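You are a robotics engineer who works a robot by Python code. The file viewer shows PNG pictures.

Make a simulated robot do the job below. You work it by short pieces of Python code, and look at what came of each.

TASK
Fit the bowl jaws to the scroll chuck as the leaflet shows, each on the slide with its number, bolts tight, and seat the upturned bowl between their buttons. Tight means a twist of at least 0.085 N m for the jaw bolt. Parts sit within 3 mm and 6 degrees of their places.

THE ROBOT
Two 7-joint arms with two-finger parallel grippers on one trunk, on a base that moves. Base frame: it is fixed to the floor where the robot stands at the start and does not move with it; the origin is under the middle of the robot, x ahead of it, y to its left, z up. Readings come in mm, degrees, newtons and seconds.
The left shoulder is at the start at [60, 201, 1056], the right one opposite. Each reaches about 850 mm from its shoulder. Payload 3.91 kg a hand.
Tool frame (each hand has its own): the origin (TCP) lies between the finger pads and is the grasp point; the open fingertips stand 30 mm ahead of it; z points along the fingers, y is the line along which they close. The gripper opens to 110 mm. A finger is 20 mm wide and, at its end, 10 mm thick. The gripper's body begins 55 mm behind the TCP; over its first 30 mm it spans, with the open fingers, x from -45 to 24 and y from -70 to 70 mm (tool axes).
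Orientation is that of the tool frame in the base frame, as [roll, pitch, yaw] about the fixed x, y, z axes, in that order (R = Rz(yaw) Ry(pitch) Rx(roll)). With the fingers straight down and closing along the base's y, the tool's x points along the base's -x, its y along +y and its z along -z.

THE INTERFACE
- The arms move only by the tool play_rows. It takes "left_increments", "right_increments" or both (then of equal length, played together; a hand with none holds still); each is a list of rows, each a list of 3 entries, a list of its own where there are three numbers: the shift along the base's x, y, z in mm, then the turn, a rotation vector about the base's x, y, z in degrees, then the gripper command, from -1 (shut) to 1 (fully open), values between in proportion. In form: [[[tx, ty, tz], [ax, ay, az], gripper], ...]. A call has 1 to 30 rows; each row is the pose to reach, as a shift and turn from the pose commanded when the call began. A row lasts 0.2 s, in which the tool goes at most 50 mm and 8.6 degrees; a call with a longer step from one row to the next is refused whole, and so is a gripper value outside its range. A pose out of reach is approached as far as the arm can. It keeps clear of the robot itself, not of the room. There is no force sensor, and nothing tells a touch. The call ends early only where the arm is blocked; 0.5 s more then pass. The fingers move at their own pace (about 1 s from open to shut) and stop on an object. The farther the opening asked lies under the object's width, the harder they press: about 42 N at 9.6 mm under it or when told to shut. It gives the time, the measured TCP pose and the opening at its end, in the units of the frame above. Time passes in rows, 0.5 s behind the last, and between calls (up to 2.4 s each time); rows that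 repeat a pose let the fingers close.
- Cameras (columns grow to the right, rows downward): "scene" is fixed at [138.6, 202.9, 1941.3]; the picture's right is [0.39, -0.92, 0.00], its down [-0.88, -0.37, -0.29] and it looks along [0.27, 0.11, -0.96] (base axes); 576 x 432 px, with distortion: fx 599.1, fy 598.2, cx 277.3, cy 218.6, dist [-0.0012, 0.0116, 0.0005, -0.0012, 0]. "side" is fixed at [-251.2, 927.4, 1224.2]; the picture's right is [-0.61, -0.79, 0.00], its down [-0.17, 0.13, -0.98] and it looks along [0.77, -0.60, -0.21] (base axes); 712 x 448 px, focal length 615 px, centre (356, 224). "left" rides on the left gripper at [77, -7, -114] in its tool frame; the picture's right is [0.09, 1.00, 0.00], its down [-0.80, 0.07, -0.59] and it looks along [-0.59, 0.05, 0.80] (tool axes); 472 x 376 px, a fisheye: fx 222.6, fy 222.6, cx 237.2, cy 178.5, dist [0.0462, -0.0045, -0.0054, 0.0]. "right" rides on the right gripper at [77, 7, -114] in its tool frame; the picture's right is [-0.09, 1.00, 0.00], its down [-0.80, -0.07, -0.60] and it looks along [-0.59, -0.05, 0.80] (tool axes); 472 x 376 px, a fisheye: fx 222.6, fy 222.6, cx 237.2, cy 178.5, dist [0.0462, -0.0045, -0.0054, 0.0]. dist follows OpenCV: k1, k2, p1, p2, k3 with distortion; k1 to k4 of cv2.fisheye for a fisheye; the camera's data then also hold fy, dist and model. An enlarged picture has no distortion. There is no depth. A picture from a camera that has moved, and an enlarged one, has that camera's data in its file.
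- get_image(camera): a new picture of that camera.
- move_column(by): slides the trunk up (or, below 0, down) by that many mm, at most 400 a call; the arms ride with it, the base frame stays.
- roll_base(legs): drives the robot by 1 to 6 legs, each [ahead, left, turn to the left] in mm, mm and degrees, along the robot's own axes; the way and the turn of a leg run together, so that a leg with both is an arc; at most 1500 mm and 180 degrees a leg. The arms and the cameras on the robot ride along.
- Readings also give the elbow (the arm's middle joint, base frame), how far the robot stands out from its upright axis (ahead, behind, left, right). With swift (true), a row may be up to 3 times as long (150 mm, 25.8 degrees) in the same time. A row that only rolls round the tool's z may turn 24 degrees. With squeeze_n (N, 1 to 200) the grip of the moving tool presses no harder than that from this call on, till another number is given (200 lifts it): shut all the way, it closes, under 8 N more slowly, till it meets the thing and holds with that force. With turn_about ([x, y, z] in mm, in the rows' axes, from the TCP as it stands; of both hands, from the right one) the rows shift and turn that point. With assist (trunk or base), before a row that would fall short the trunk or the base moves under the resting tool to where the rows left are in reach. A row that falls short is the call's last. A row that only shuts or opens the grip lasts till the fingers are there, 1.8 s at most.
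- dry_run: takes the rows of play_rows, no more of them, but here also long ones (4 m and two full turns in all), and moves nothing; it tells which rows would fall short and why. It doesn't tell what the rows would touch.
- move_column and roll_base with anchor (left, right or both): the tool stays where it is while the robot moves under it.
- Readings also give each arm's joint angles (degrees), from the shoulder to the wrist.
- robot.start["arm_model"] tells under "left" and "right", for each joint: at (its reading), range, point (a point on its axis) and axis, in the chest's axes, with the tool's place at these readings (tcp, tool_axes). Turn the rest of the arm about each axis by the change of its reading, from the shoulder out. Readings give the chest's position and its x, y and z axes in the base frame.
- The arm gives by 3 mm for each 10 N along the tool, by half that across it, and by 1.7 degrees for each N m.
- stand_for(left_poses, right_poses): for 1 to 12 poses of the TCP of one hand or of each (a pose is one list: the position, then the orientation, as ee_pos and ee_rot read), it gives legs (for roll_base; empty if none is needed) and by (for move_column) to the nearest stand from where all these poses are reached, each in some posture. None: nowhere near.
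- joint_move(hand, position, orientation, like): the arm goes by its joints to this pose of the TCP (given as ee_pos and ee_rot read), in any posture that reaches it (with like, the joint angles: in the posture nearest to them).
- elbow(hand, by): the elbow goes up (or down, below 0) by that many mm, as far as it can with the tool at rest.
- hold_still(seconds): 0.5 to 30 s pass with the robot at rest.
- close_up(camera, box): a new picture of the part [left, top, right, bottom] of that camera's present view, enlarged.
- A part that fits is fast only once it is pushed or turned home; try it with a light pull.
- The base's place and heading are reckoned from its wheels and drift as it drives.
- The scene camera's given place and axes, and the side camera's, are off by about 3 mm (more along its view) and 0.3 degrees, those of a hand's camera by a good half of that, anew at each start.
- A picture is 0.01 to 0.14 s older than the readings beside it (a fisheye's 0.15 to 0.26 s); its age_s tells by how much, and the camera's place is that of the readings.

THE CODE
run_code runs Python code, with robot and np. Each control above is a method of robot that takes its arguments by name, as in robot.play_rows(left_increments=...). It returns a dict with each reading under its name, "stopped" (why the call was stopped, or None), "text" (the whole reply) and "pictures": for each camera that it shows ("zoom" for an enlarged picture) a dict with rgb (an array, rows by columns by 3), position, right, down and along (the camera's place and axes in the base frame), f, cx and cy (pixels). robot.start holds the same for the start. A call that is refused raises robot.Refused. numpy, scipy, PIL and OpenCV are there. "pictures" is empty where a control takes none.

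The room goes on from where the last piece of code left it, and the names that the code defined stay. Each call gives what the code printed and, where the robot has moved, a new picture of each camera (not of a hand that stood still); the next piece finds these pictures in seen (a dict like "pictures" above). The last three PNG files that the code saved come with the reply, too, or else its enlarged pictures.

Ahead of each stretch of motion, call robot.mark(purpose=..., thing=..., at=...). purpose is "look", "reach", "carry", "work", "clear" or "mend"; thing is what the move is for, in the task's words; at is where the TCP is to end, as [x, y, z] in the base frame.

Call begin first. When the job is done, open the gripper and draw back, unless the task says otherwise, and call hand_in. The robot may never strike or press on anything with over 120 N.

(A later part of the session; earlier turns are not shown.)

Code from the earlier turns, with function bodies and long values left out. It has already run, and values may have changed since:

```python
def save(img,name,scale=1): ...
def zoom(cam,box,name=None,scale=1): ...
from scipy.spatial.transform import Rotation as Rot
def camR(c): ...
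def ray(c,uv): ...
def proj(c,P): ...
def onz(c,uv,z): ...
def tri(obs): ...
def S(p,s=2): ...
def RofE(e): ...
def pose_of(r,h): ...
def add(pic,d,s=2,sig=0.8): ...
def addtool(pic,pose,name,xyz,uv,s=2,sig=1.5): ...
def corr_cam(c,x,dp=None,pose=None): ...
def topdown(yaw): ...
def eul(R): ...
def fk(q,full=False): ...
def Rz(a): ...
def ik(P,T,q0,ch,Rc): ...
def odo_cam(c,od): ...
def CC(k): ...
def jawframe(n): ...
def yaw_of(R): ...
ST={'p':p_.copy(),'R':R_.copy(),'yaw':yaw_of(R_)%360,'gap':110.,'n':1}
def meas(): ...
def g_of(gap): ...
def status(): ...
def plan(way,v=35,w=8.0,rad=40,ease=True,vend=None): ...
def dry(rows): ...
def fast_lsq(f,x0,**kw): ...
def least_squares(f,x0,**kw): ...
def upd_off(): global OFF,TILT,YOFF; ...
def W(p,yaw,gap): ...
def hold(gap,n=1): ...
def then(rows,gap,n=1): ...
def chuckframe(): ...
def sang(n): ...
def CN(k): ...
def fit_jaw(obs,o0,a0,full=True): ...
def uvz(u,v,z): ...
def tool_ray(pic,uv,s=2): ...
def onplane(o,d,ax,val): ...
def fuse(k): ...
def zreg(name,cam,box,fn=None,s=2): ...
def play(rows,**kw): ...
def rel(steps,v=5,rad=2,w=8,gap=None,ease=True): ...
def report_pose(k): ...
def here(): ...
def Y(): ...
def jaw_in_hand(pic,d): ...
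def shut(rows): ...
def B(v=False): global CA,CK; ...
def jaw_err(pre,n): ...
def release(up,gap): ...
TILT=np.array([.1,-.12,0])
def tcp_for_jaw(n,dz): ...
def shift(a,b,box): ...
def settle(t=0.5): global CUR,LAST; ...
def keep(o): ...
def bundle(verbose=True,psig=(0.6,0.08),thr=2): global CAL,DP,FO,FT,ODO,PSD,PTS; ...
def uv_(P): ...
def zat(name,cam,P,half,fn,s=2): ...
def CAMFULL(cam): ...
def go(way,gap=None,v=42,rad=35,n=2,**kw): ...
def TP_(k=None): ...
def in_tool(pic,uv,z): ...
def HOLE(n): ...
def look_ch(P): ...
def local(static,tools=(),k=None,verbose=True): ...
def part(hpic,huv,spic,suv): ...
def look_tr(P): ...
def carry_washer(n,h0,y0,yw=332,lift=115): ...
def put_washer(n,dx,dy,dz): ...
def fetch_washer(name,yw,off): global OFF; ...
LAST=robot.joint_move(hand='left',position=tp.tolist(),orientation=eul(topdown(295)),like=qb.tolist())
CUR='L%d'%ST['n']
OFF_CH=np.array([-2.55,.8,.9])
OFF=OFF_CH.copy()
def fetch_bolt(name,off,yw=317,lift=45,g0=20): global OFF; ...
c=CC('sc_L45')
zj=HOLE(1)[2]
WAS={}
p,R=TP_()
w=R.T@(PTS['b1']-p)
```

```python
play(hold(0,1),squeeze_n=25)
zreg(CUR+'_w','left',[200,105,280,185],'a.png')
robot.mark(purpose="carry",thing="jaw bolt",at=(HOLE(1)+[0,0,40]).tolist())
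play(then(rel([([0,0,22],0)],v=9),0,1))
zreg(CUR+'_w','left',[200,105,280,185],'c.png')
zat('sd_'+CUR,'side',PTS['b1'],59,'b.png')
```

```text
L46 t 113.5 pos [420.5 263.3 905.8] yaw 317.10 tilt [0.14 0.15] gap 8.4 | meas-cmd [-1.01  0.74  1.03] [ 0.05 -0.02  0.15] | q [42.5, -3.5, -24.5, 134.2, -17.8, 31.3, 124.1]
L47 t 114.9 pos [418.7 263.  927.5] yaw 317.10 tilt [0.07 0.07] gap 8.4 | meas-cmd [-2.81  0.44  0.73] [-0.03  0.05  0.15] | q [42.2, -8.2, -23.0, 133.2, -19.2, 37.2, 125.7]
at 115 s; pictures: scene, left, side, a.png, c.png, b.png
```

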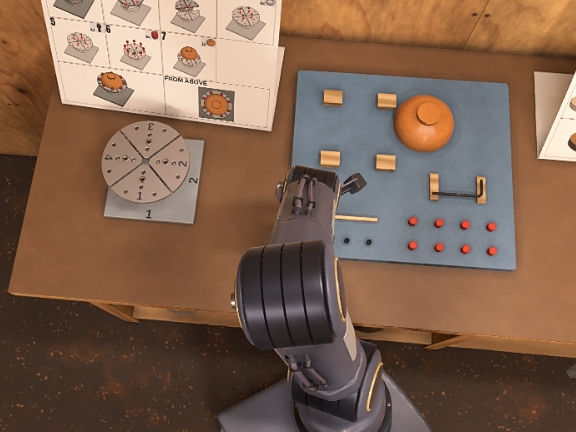

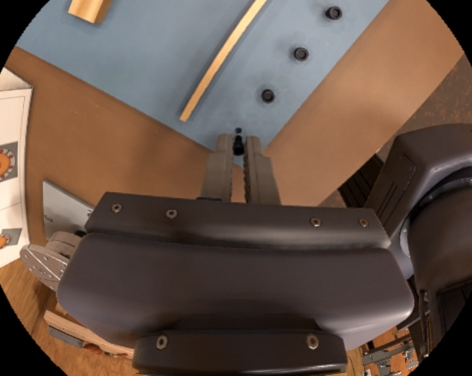

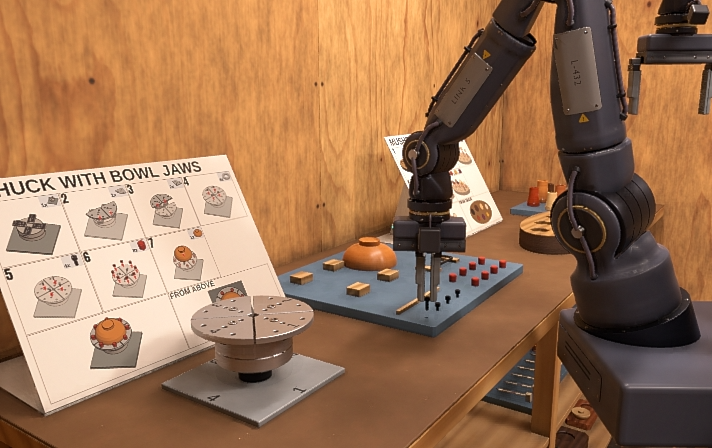

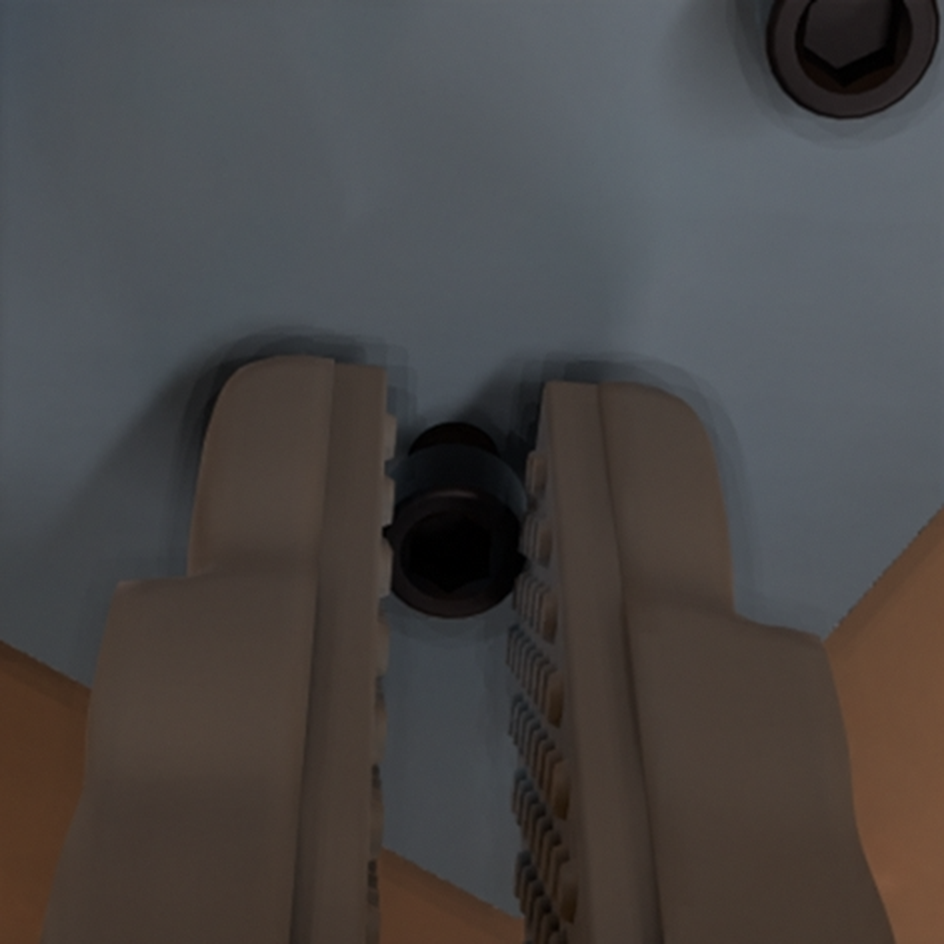

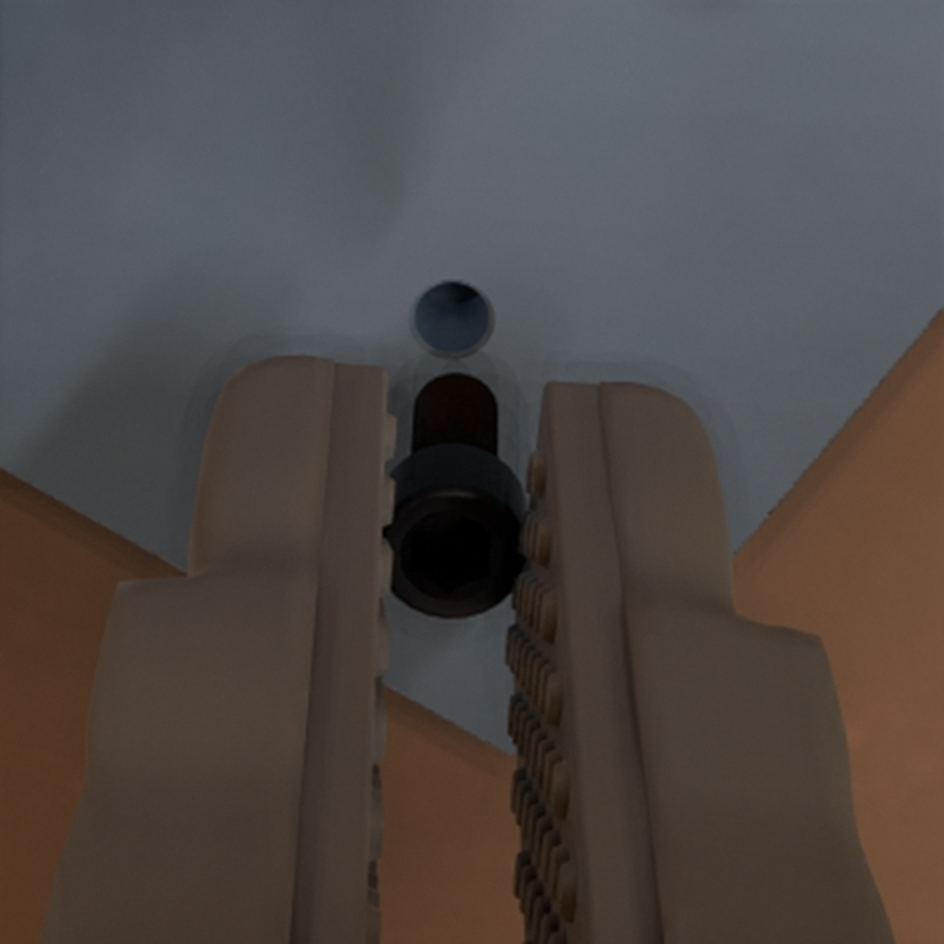

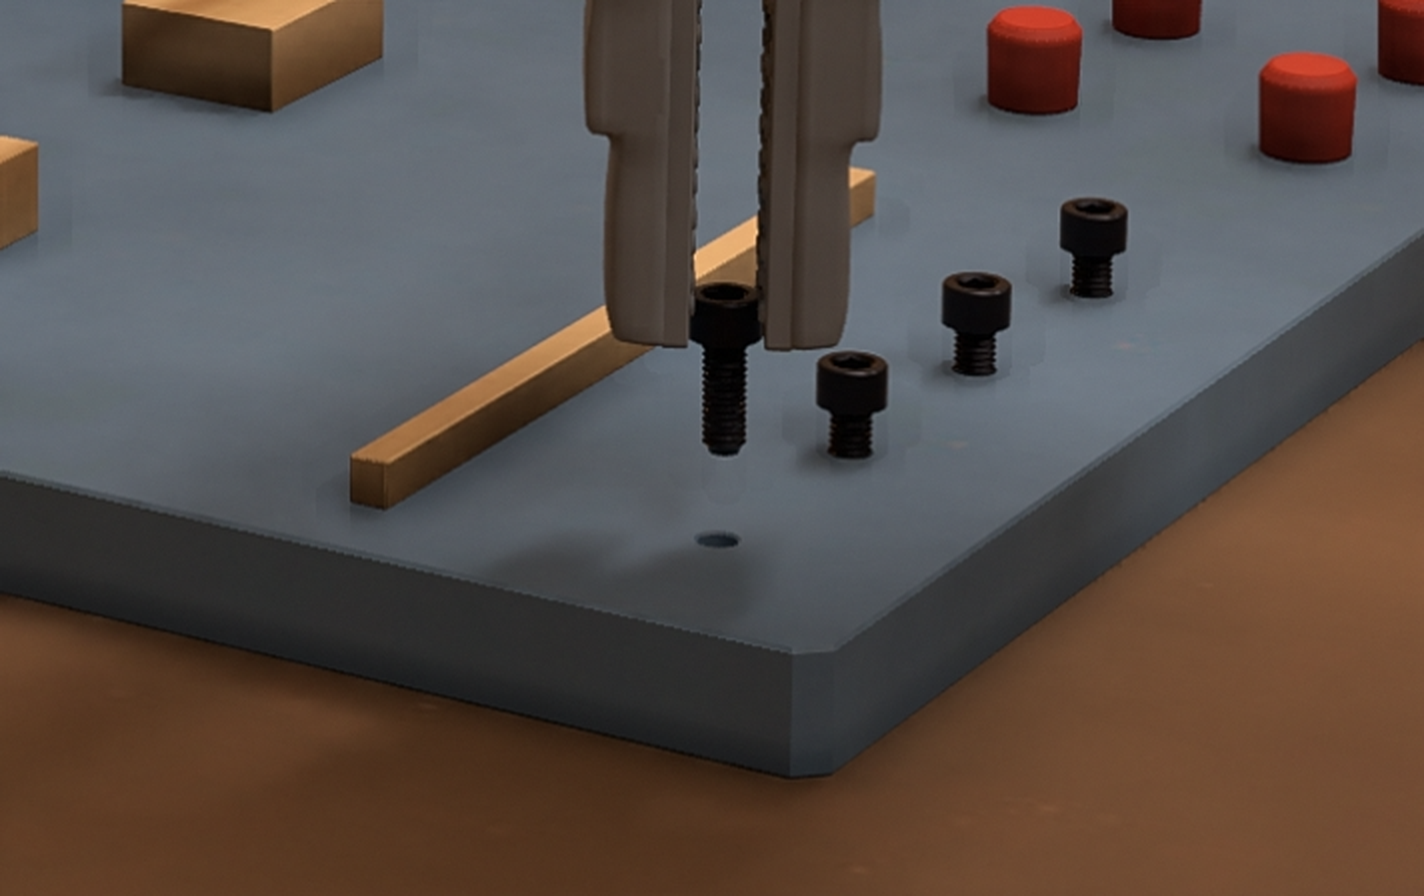

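```python
BH=in_tool('L47_w',(454,554),25.1);print(BH)
def carry_bolt(n,off,lift,yw=332):
    global OFF
    OFF=np.array(off,float);h0=here();y0=Y();OFF=OFF_CH.copy()
    T=(WAS[n]+HOLE(n))/2;T[2]=HOLE(n)[2]+1.6+3+22
    P=T-topdown(yw)@BH
    robot.mark(purpose="carry",thing="jaw bolt",at=(P-[0,0,12.6]).tolist())
    go([(h0+[0,0,lift],y0,0),(P+[3,-12,35],yw,0),(P,yw,0)],gap=0,n=4,rad=40)
    look_ch(HOLE(n)+[0,0,10])
OFF_CH=np.array([-2.6,1.0,1.1])
carry_bolt(1,[-1.2,.1,.6],105)
```

```text
[-0.4   0.07 25.1 ]
L48 t 118.4 pos [394.4 558.5 993.3] yaw 331.80 tilt [ 0.13 -0.18] gap 8.4 | meas-cmd [-1.88  0.29  1.28] [-0.28 -0.01 -0.15] | q [67.4, 21.2, -57.8, 83.8, 30.4, 68.8, 64.2]
at 118 s; pictures: scene, left, side, a.png, b.png, c.png
```

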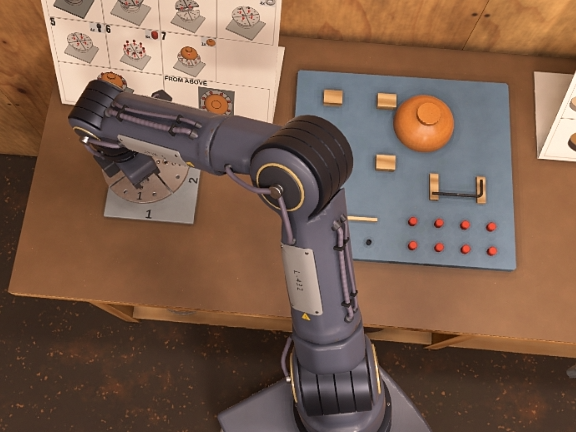

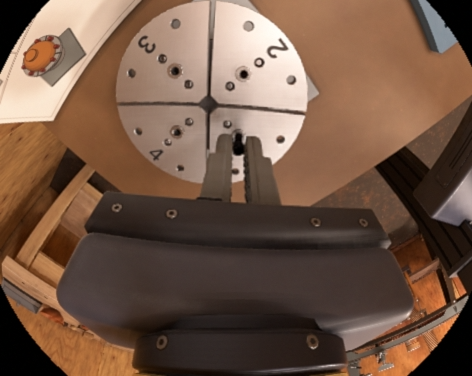

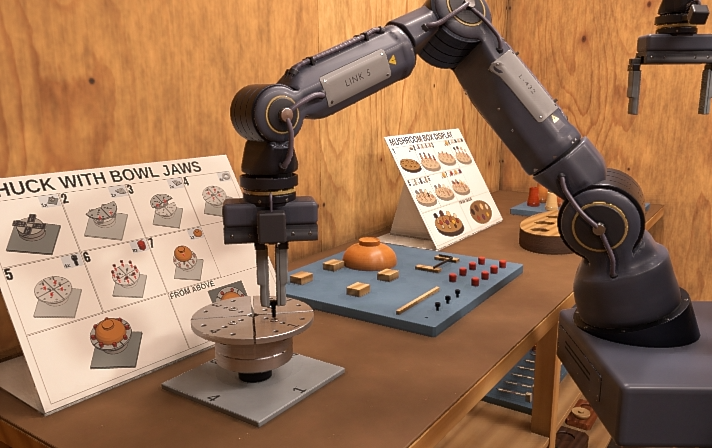

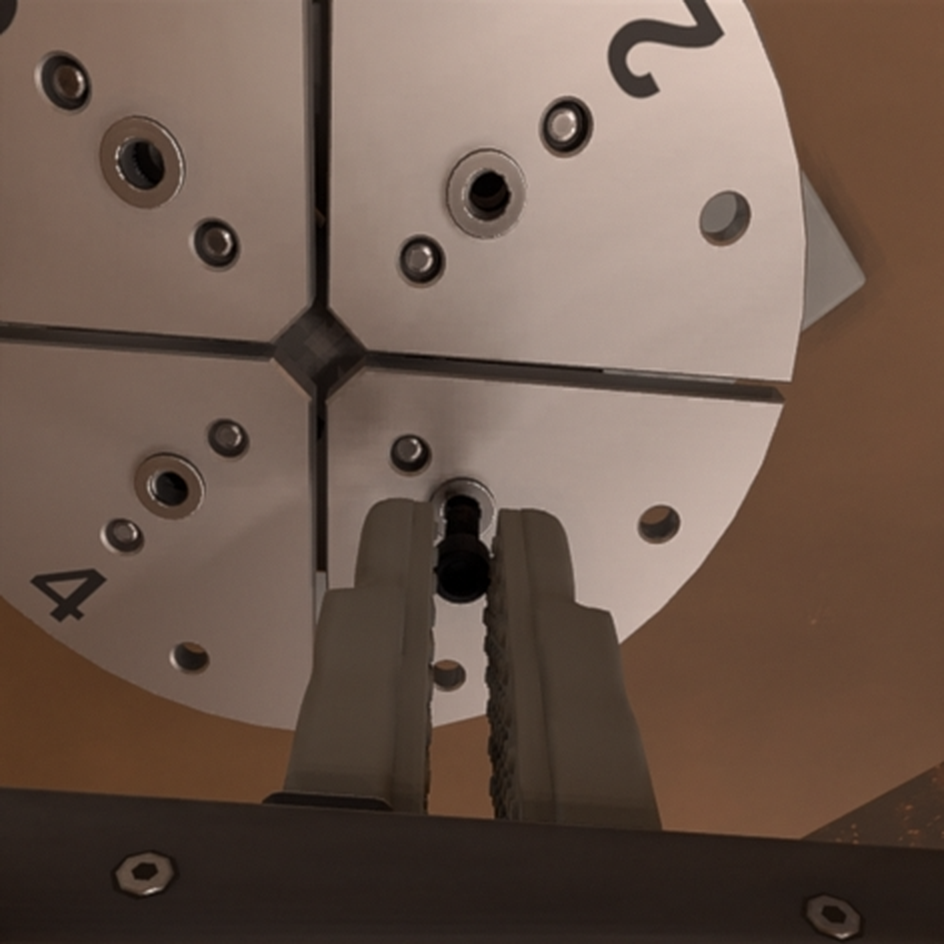

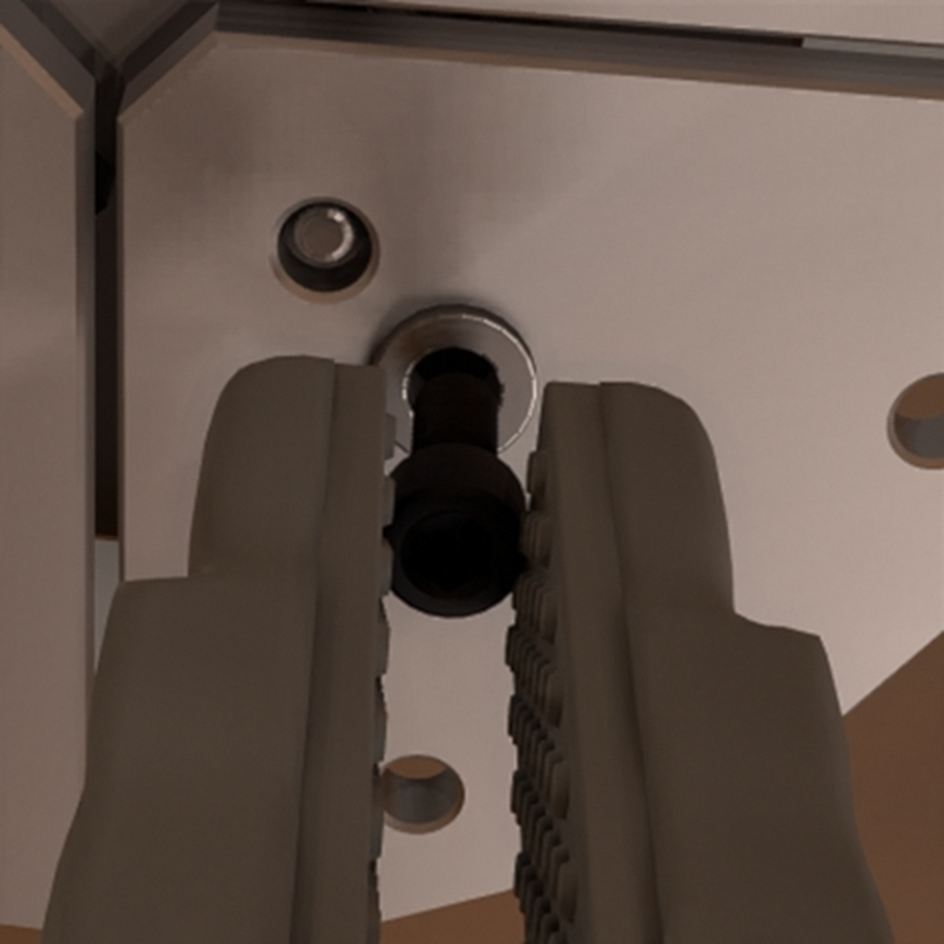

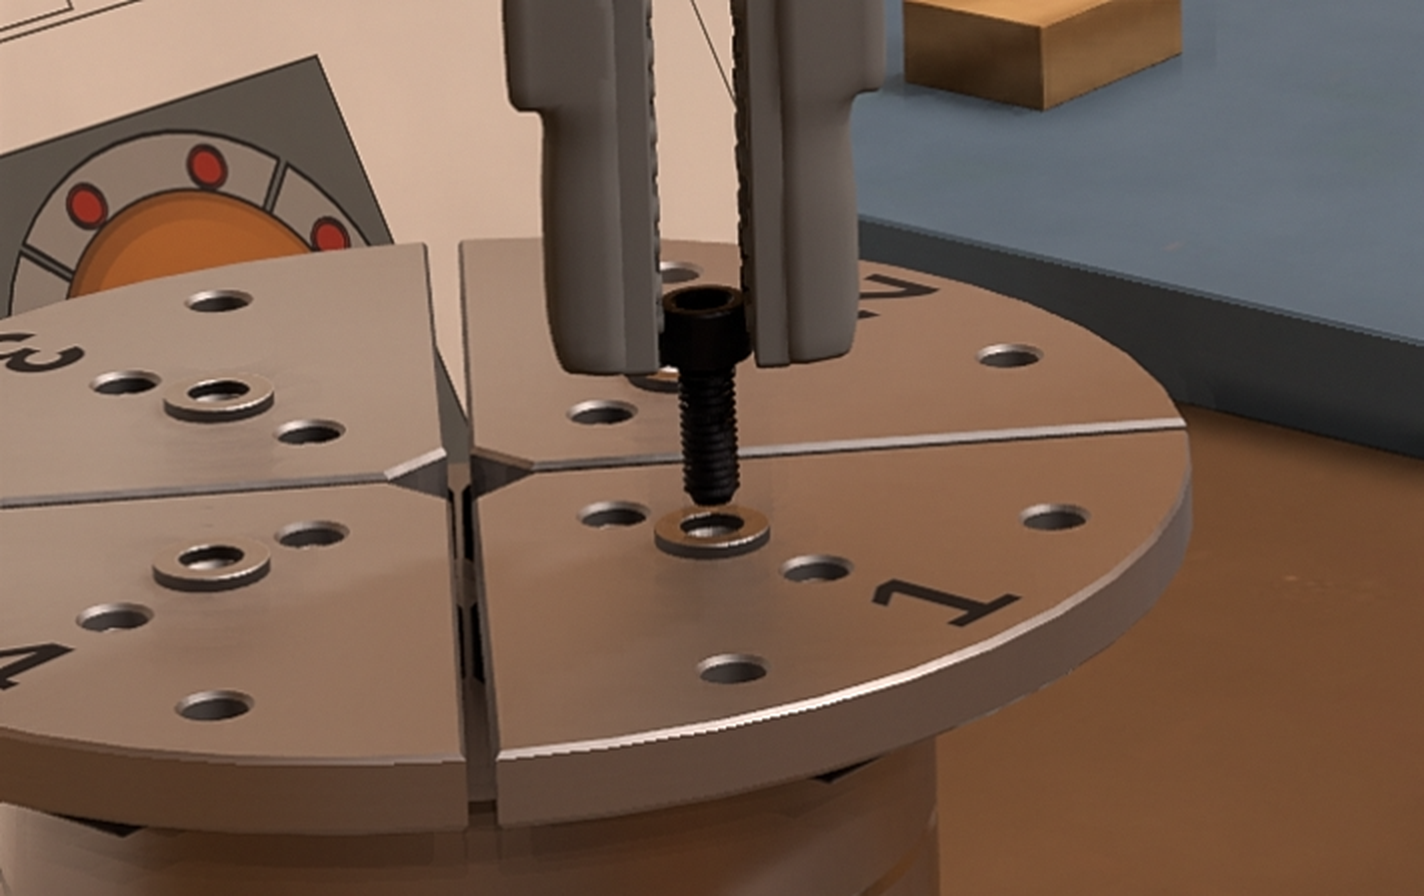

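```python
local([('L48_j',{'J2i':(421,261),'J2o':(567,126),'J2b':(725,218),'J3i':(214,244),'J3o':(63,82),'J4i':(228,438),'J4o':(122,535),'J4a':(189,658),'J1a':(659,524),'J1i':(410,454)})])
P=part('L48_w',(454,554),'sd_L48',(702,298));print('head offset',P-HOLE(1),'washer',WAS[1]-HOLE(1))
p,R=TP_();print('tip (tool axis)',p+R@[BH[0],BH[1],47.1]-HOLE(1),np.degrees(R[:2,2]))
c=CC('sd_L48');print(proj(c,P-[0,0,22])*2+.5)
```

```text
pose fit max px 0.9096151090868432 [-0.63  0.41 -0.19 -0.    0.02  0.01]
L48 true [394.12 559.22 993.05] true-cmd [-2.16  1.01  1.02] true-ee [-0.28  0.72 -0.25]
part [393.73 559.36 967.77] miss [0.05, 0.05] in tool [-0.5   0.03 25.27]
head offset [ 0.7  -0.13 26.35] washer [ 0.53 -0.28  1.6 ]
tip (tool axis) [ 0.82 -0.27  4.52] [ 0.15 -0.17]
[709.  498.5]
at 118 s; pictures: none, as the robot has not moved
```

```python
play(then(rel([([-.4,.1,-3.5],0),([-.7,.2,-6.5],0),([-.7,.2,-13.8],0)],v=2.5,rad=1),0,1))
def look_b(n):
    zreg(CUR+'_w','left',[200,105,280,185],'a.png')
    zat('sd_'+CUR,'side',HOLE(n)+[0,0,10],59,'b.png')
look_b(1)
```

```text
L49 t 120.3 pos [393.1 558.9 979.4] yaw 331.80 tilt [ 0.13 -0.18] gap 8.4 | meas-cmd [-2.48  0.49  1.18] [-0.28 -0.01 -0.15] | q [68.1, 22.4, -57.1, 84.9, 31.7, 66.9, 63.3]
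at 120 s; pictures: scene, left, side, a.png, b.png
```

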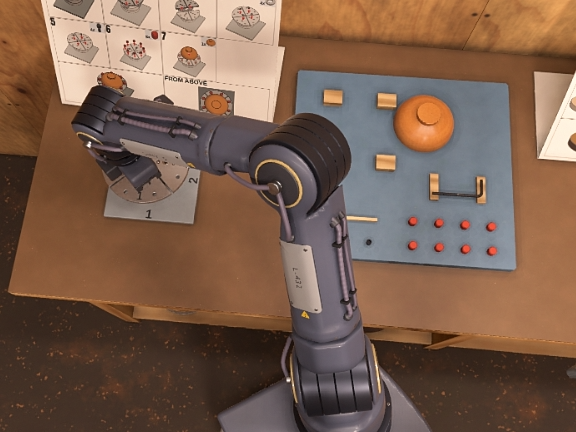

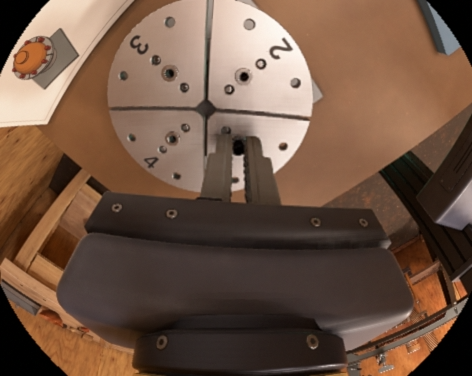

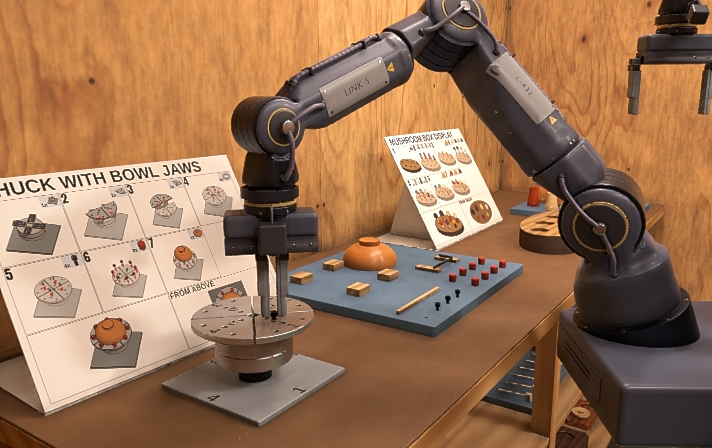

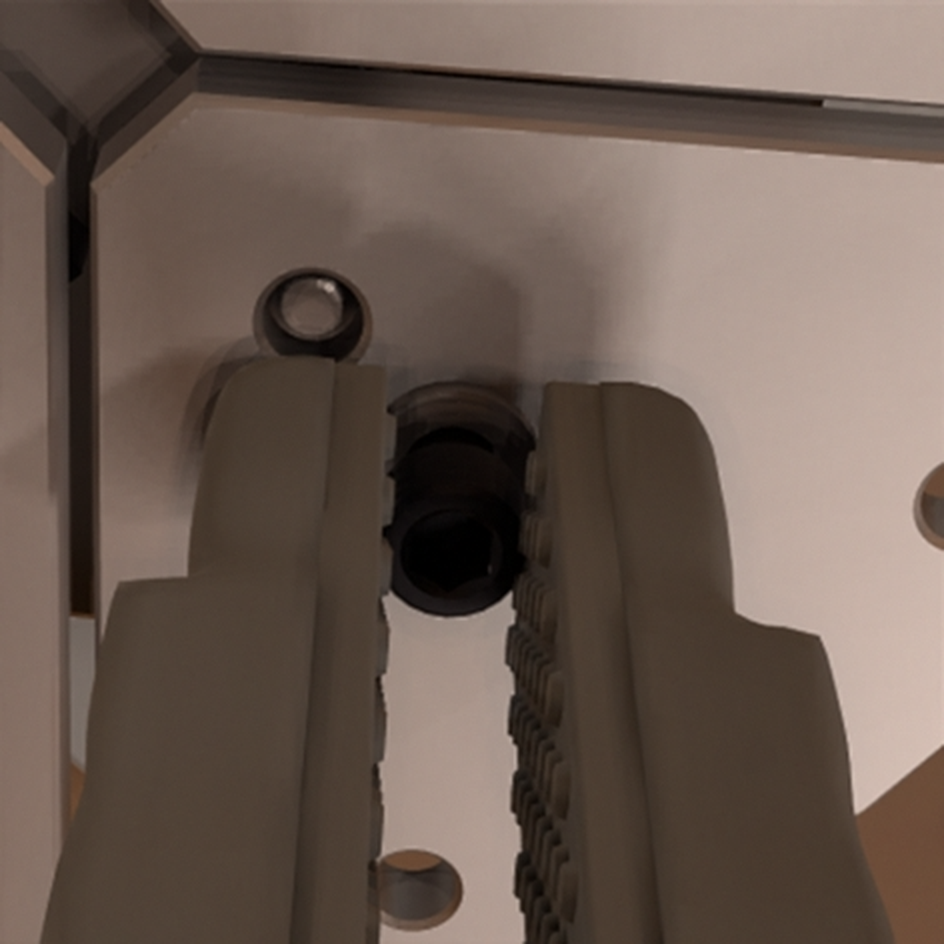

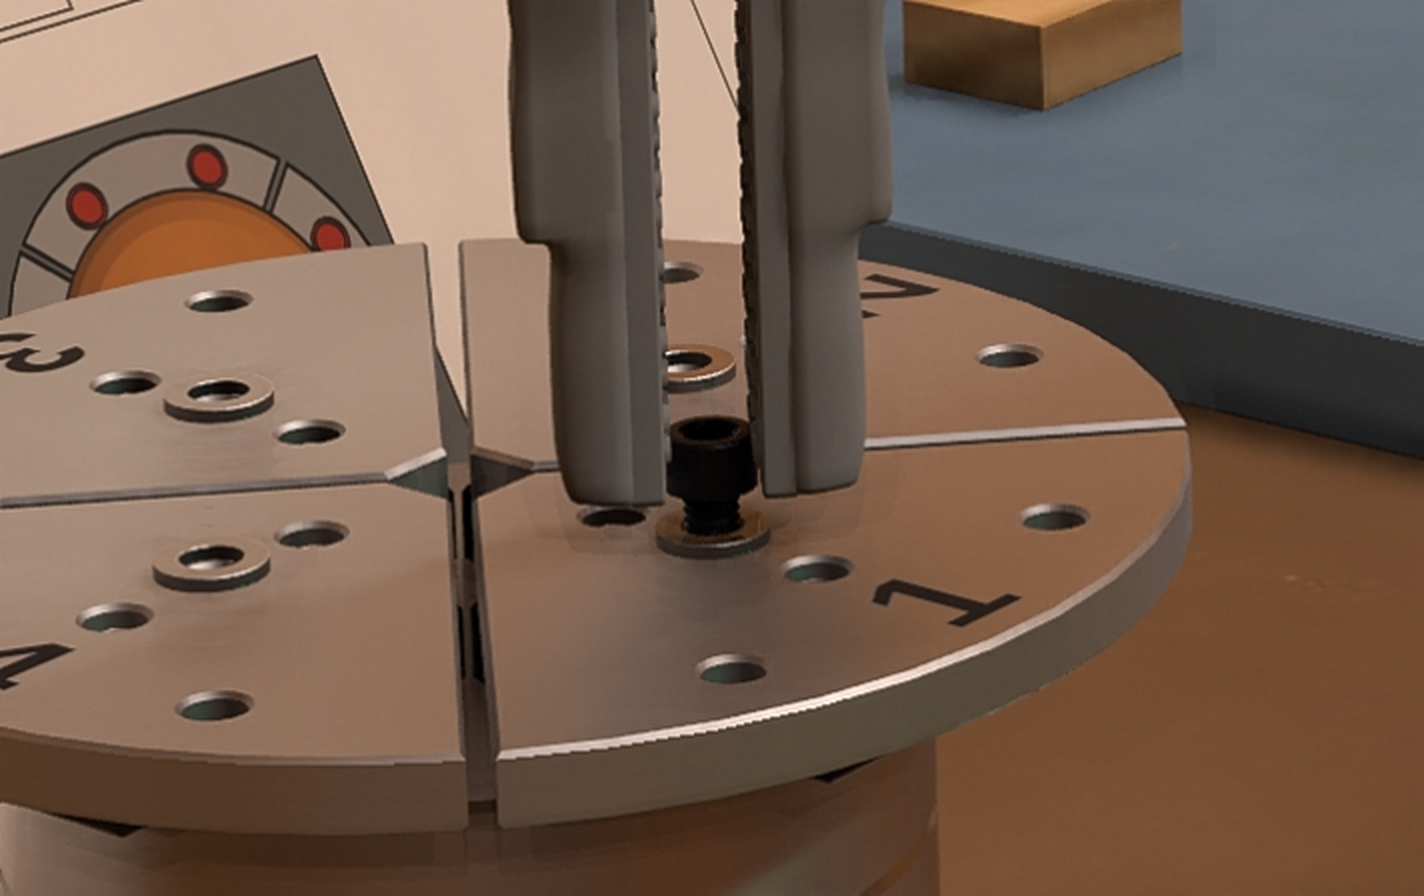

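```python
def head_z(pic,uv,n):
    o,d=ray(CC(pic),S(uv));H=HOLE(n);t=((H-o)[:2]@d[:2])/(d[:2]@d[:2]);P=o+t*d;return round(P[2]-H[2],2),np.round((P-H)[:2],2)
print(head_z('sd_L49',(709,430),1),head_z('sd_L48',(702,298),1))
robot.mark(purpose="work",thing="jaw bolt",at=(HOLE(1)+[0,0,32.7]).tolist())
play(then(rel([([0,0,-2.0],0)],v=1,ease=False),0,1))
look_b(1)
print(LAST['text'])
```

```text
(np.float64(12.12), array([0.01, 0.01])) (np.float64(26.57), array([0.15, 0.25]))
L50 t 121.2 pos [393.  558.9 979.4] yaw 331.80 tilt [ 0.13 -0.18] gap 8.4 | meas-cmd [-2.58  0.49  3.18] [-0.28 -0.01 -0.15] | q [68.2, 22.6, -57.0, 84.8, 31.8, 67.0, 63.2]
time: 121.2
left_ee_pos: [393.0, 558.9, 979.4]
left_ee_rot: [179.9, -0.2, -28.2]
left_finger_gap: 8.4
left_joint angles: [68.2, 22.6, -57.0, 84.8, 31.8, 67.0, 63.2]
left_elbow: [384.1, 272.2, 1306.2]
right_ee_pos: [271.6, -167.9, 1213.8]
right_ee_rot: [-179.9, -0.2, 139.6]
right_finger_gap: 110.1
right_joint angles: [-59.5, 17.6, -8.9, 82.7, -9.9, 95.5, 51.0]
right_elbow: [-34.5, -229.1, 1388.0]
left joints allow a turn about the tool's z of: [250.0, -130.0]
trunk travel left (down, up): [-500.0, 90.0]
robot x, y, heading: [27.6, 21.6, -40.0]
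stands out: [361.0, 287.0, 706.0, 301.0]
chest position: [29.4, 21.7, 1053.9]
chest axes: [[0.7617, -0.6479, -0.0005], [0.6479, 0.7617, -0.001], [0.0011, 0.0004, 1.0]]
at 121 s; pictures: scene, side, a.png, b.png
```

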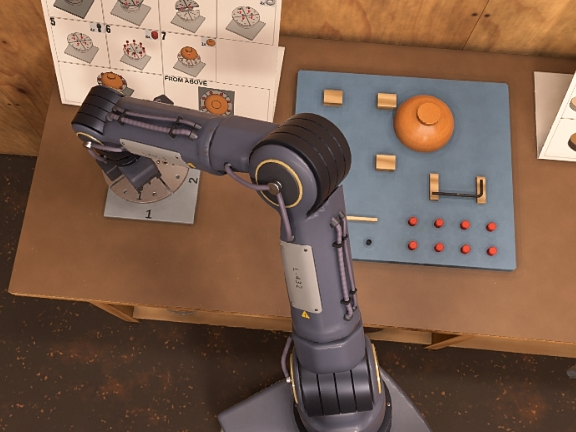

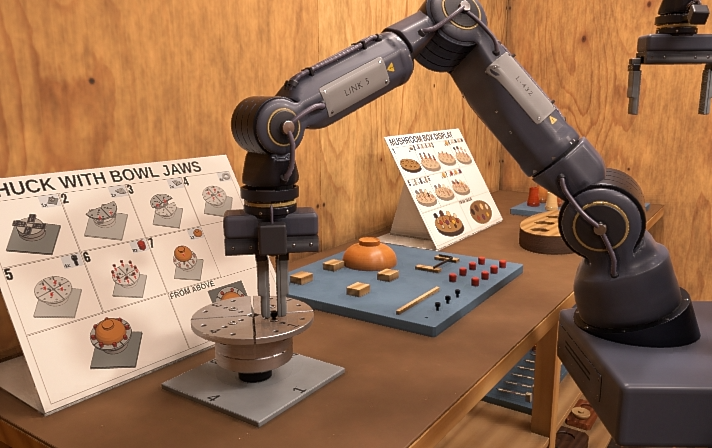

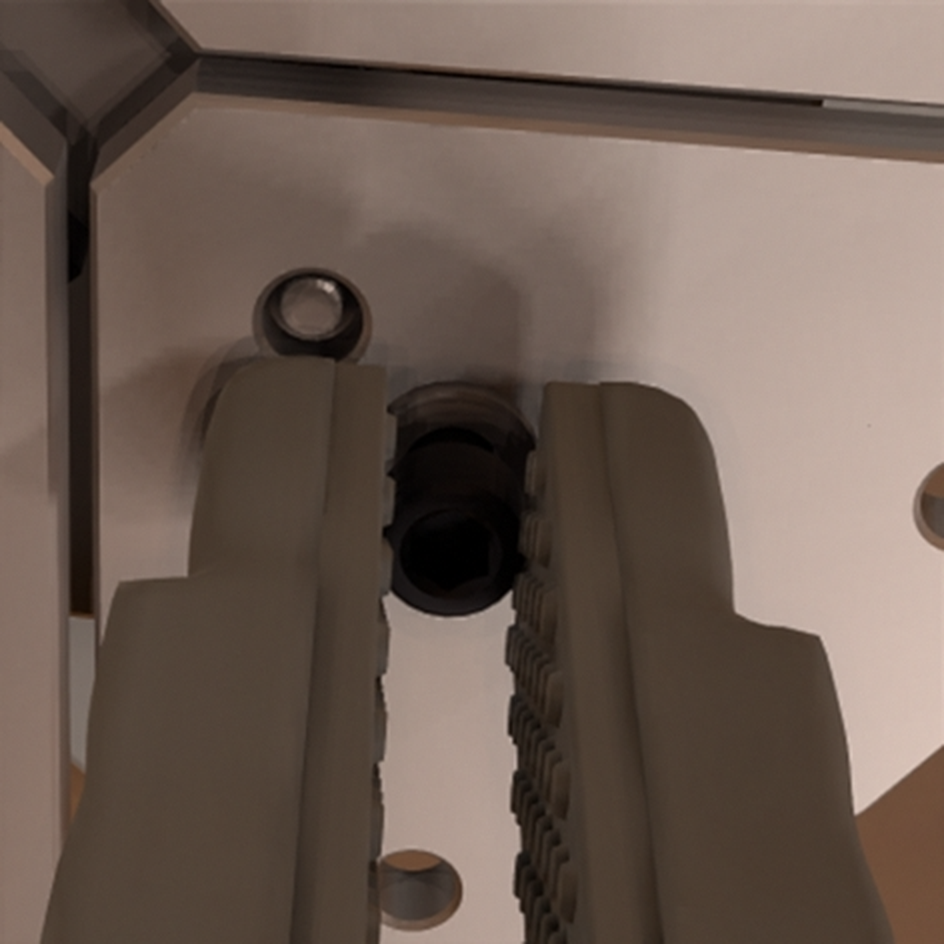

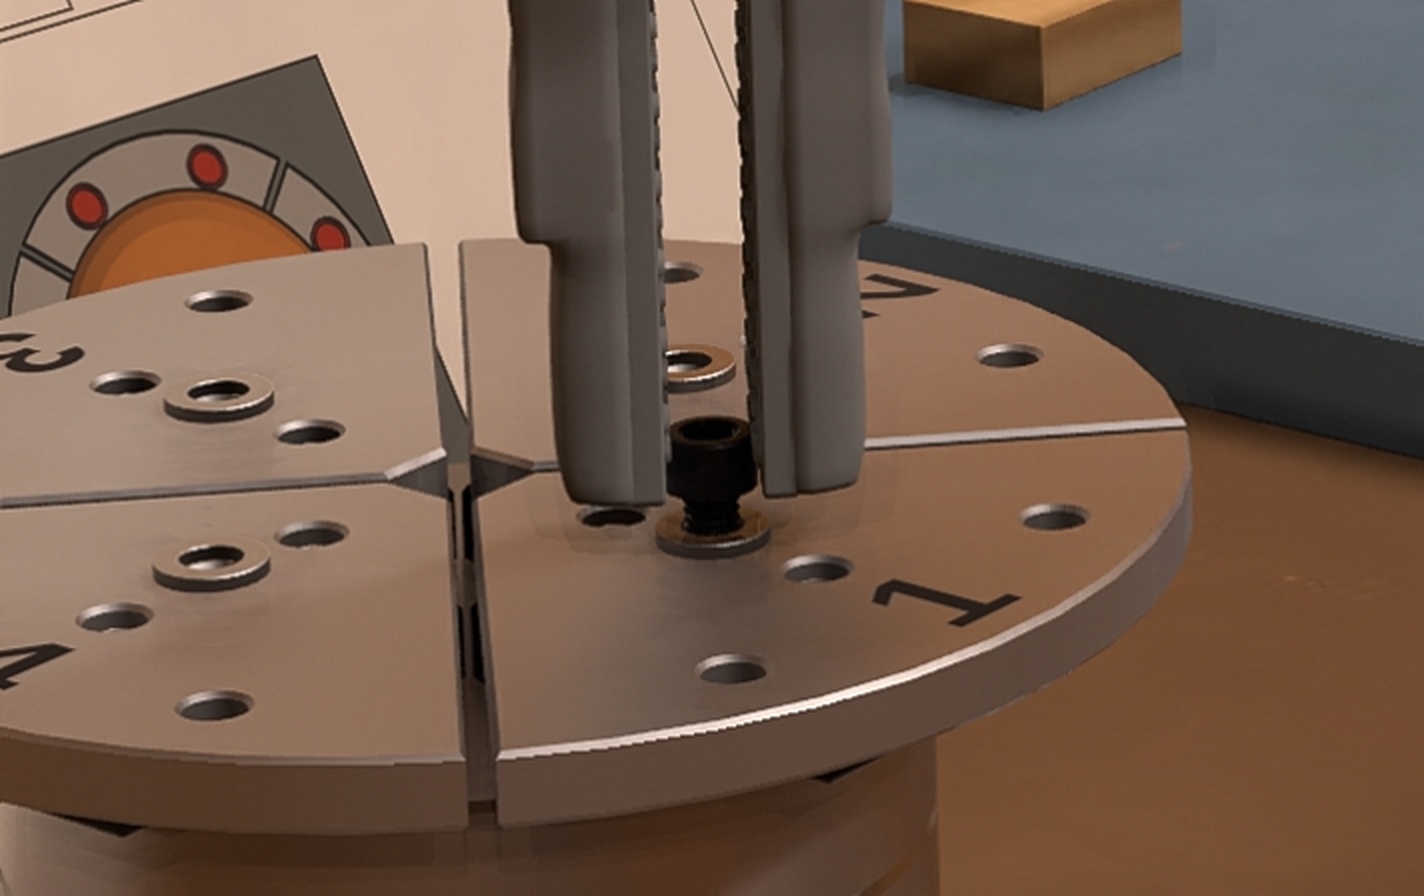

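```python
Tq=Rot.from_rotvec(np.radians(TILT)).as_matrix()
ST['R']=ST['R']@topdown(295).T@Tq.T@topdown(295); TILT=np.zeros(3)
print('cmd tilt',np.degrees(ST['R'][:2,2]))
def roll_rows(deg,gap,p=None,R=None,step=23):
    "deg>0: clockwise seen from above (about the tool's own z)"
    p=ST['p'] if p is None else p;R=ST['R'] if R is None else R
    n=2
    while True:
        wt=np.ones(n);wt[0]=wt[-1]=.55
        if abs(deg)/wt.sum()<=step: break
        n+=1
    return [(p.copy(),R@Rot.from_euler('z',a,degrees=True).as_matrix(),gap) for a in np.cumsum(wt)/wt.sum()*deg]
play(then(roll_rows(222,0),0,1),squeeze_n=30)
look_b(1)
```

```text
cmd tilt [ 0.08 -0.05]
L51 t 123.9 pos [391.9 560.  978.5] yaw 110.20 tilt [0.15 0.16] gap 8.4 | meas-cmd [-3.68  1.59  2.28] [ 0.21 -0.07  0.25] | q [94.6, 15.7, -19.1, 84.9, 14.2, 62.0, -146.3]
at 124 s; pictures: scene, left, side, a.png, b.png
```

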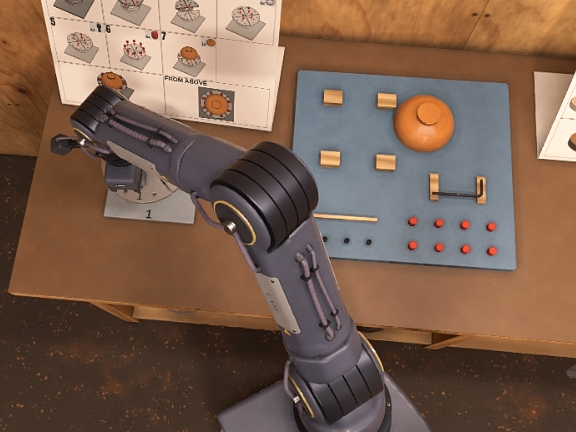

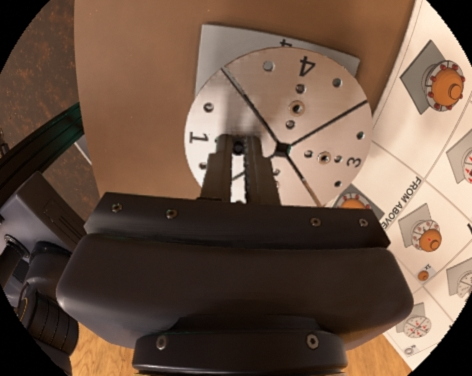

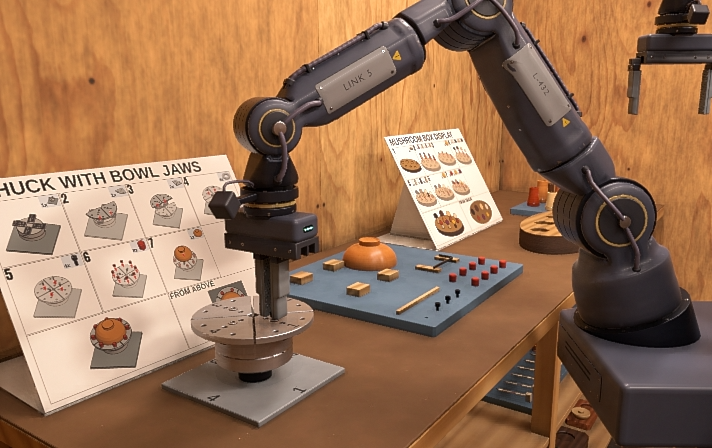

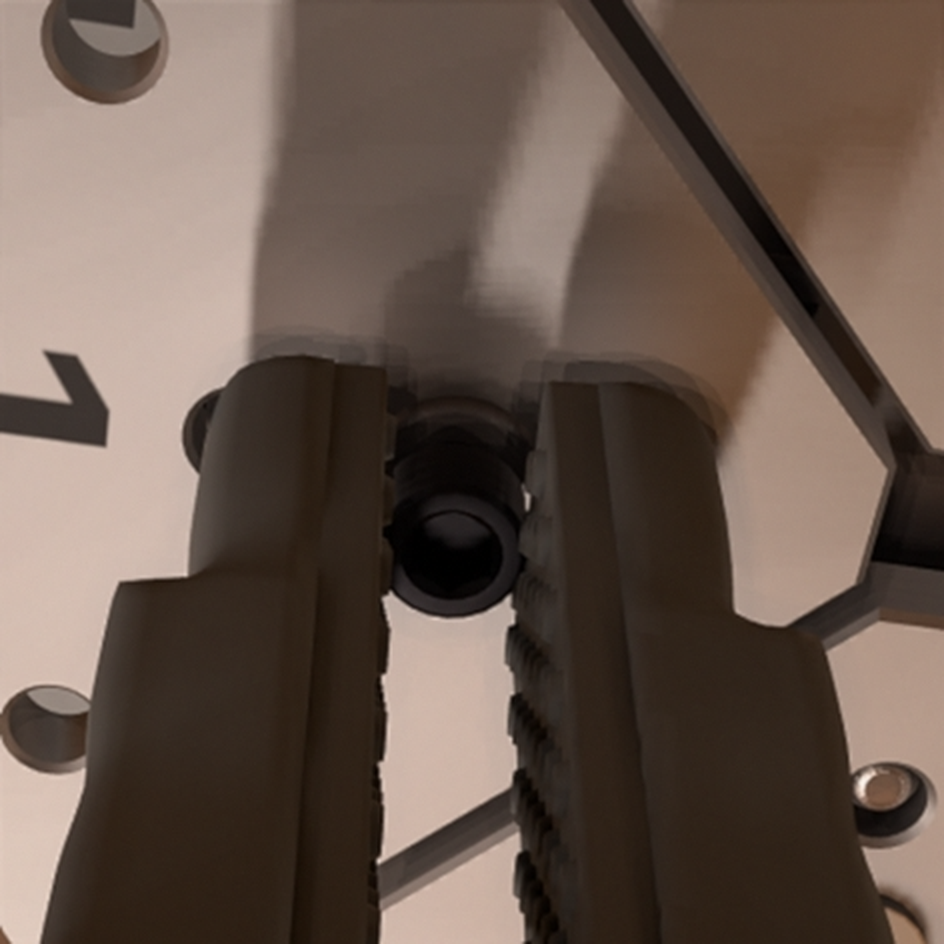

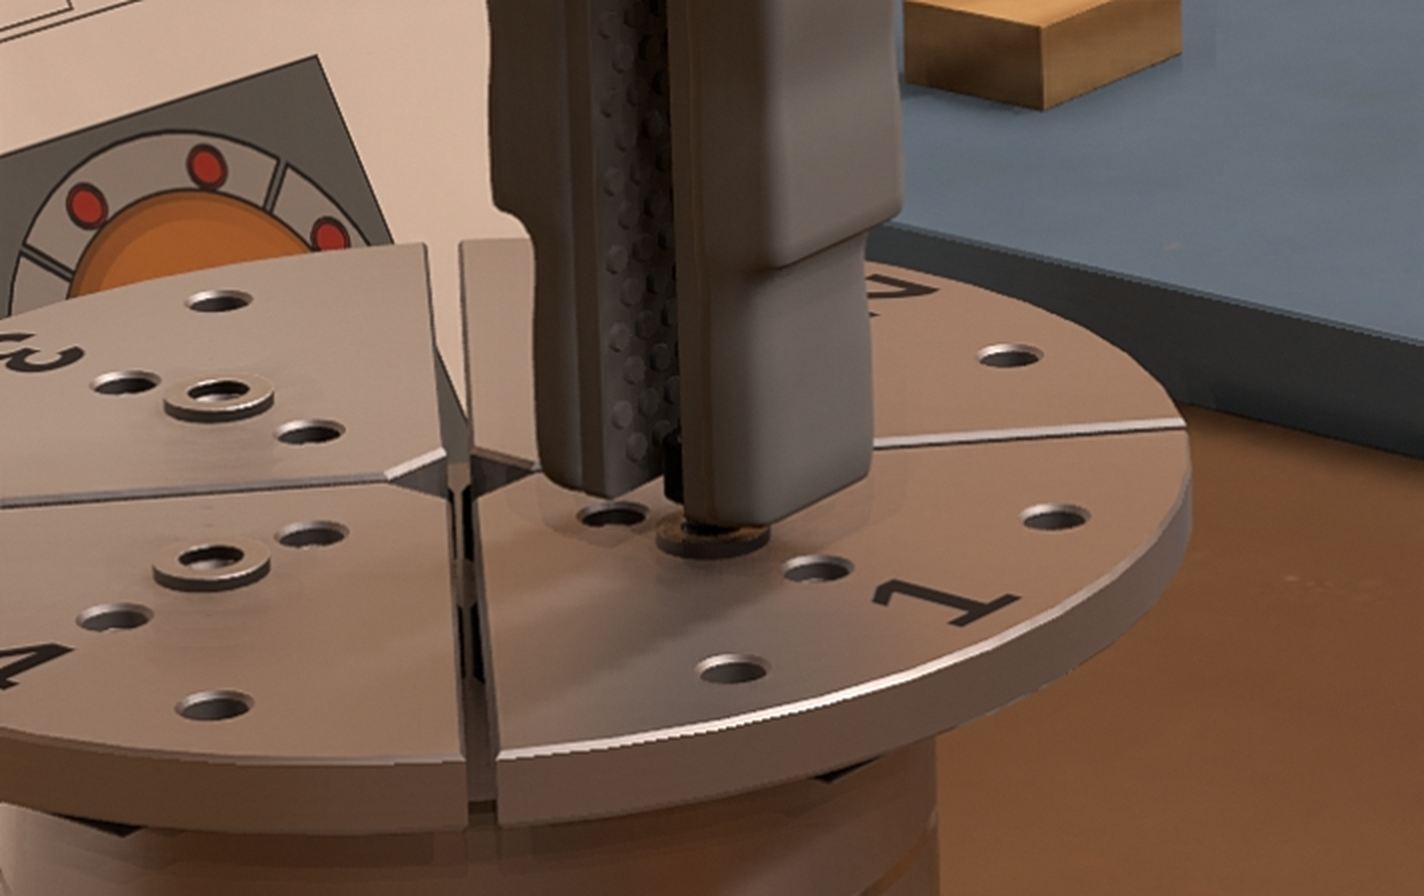

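```python
print(LAST['text'].split('left joints allow')[1][:60])
play(hold(18,1))
look_b(1)
```

```text
a turn about the tool's z of: [30.0, -350.0]
trunk travel l
L52 t 124.8 pos [392.5 558.6 977.4] yaw 110.10 tilt [0.09 0.03] gap 18.5 | meas-cmd [-3.08  0.19  1.18] [ 0.09 -0.01  0.15] | q [94.5, 15.7, -19.0, 85.2, 14.1, 61.7, -146.2]
at 125 s; pictures: scene, left, side, a.png, b.png
```

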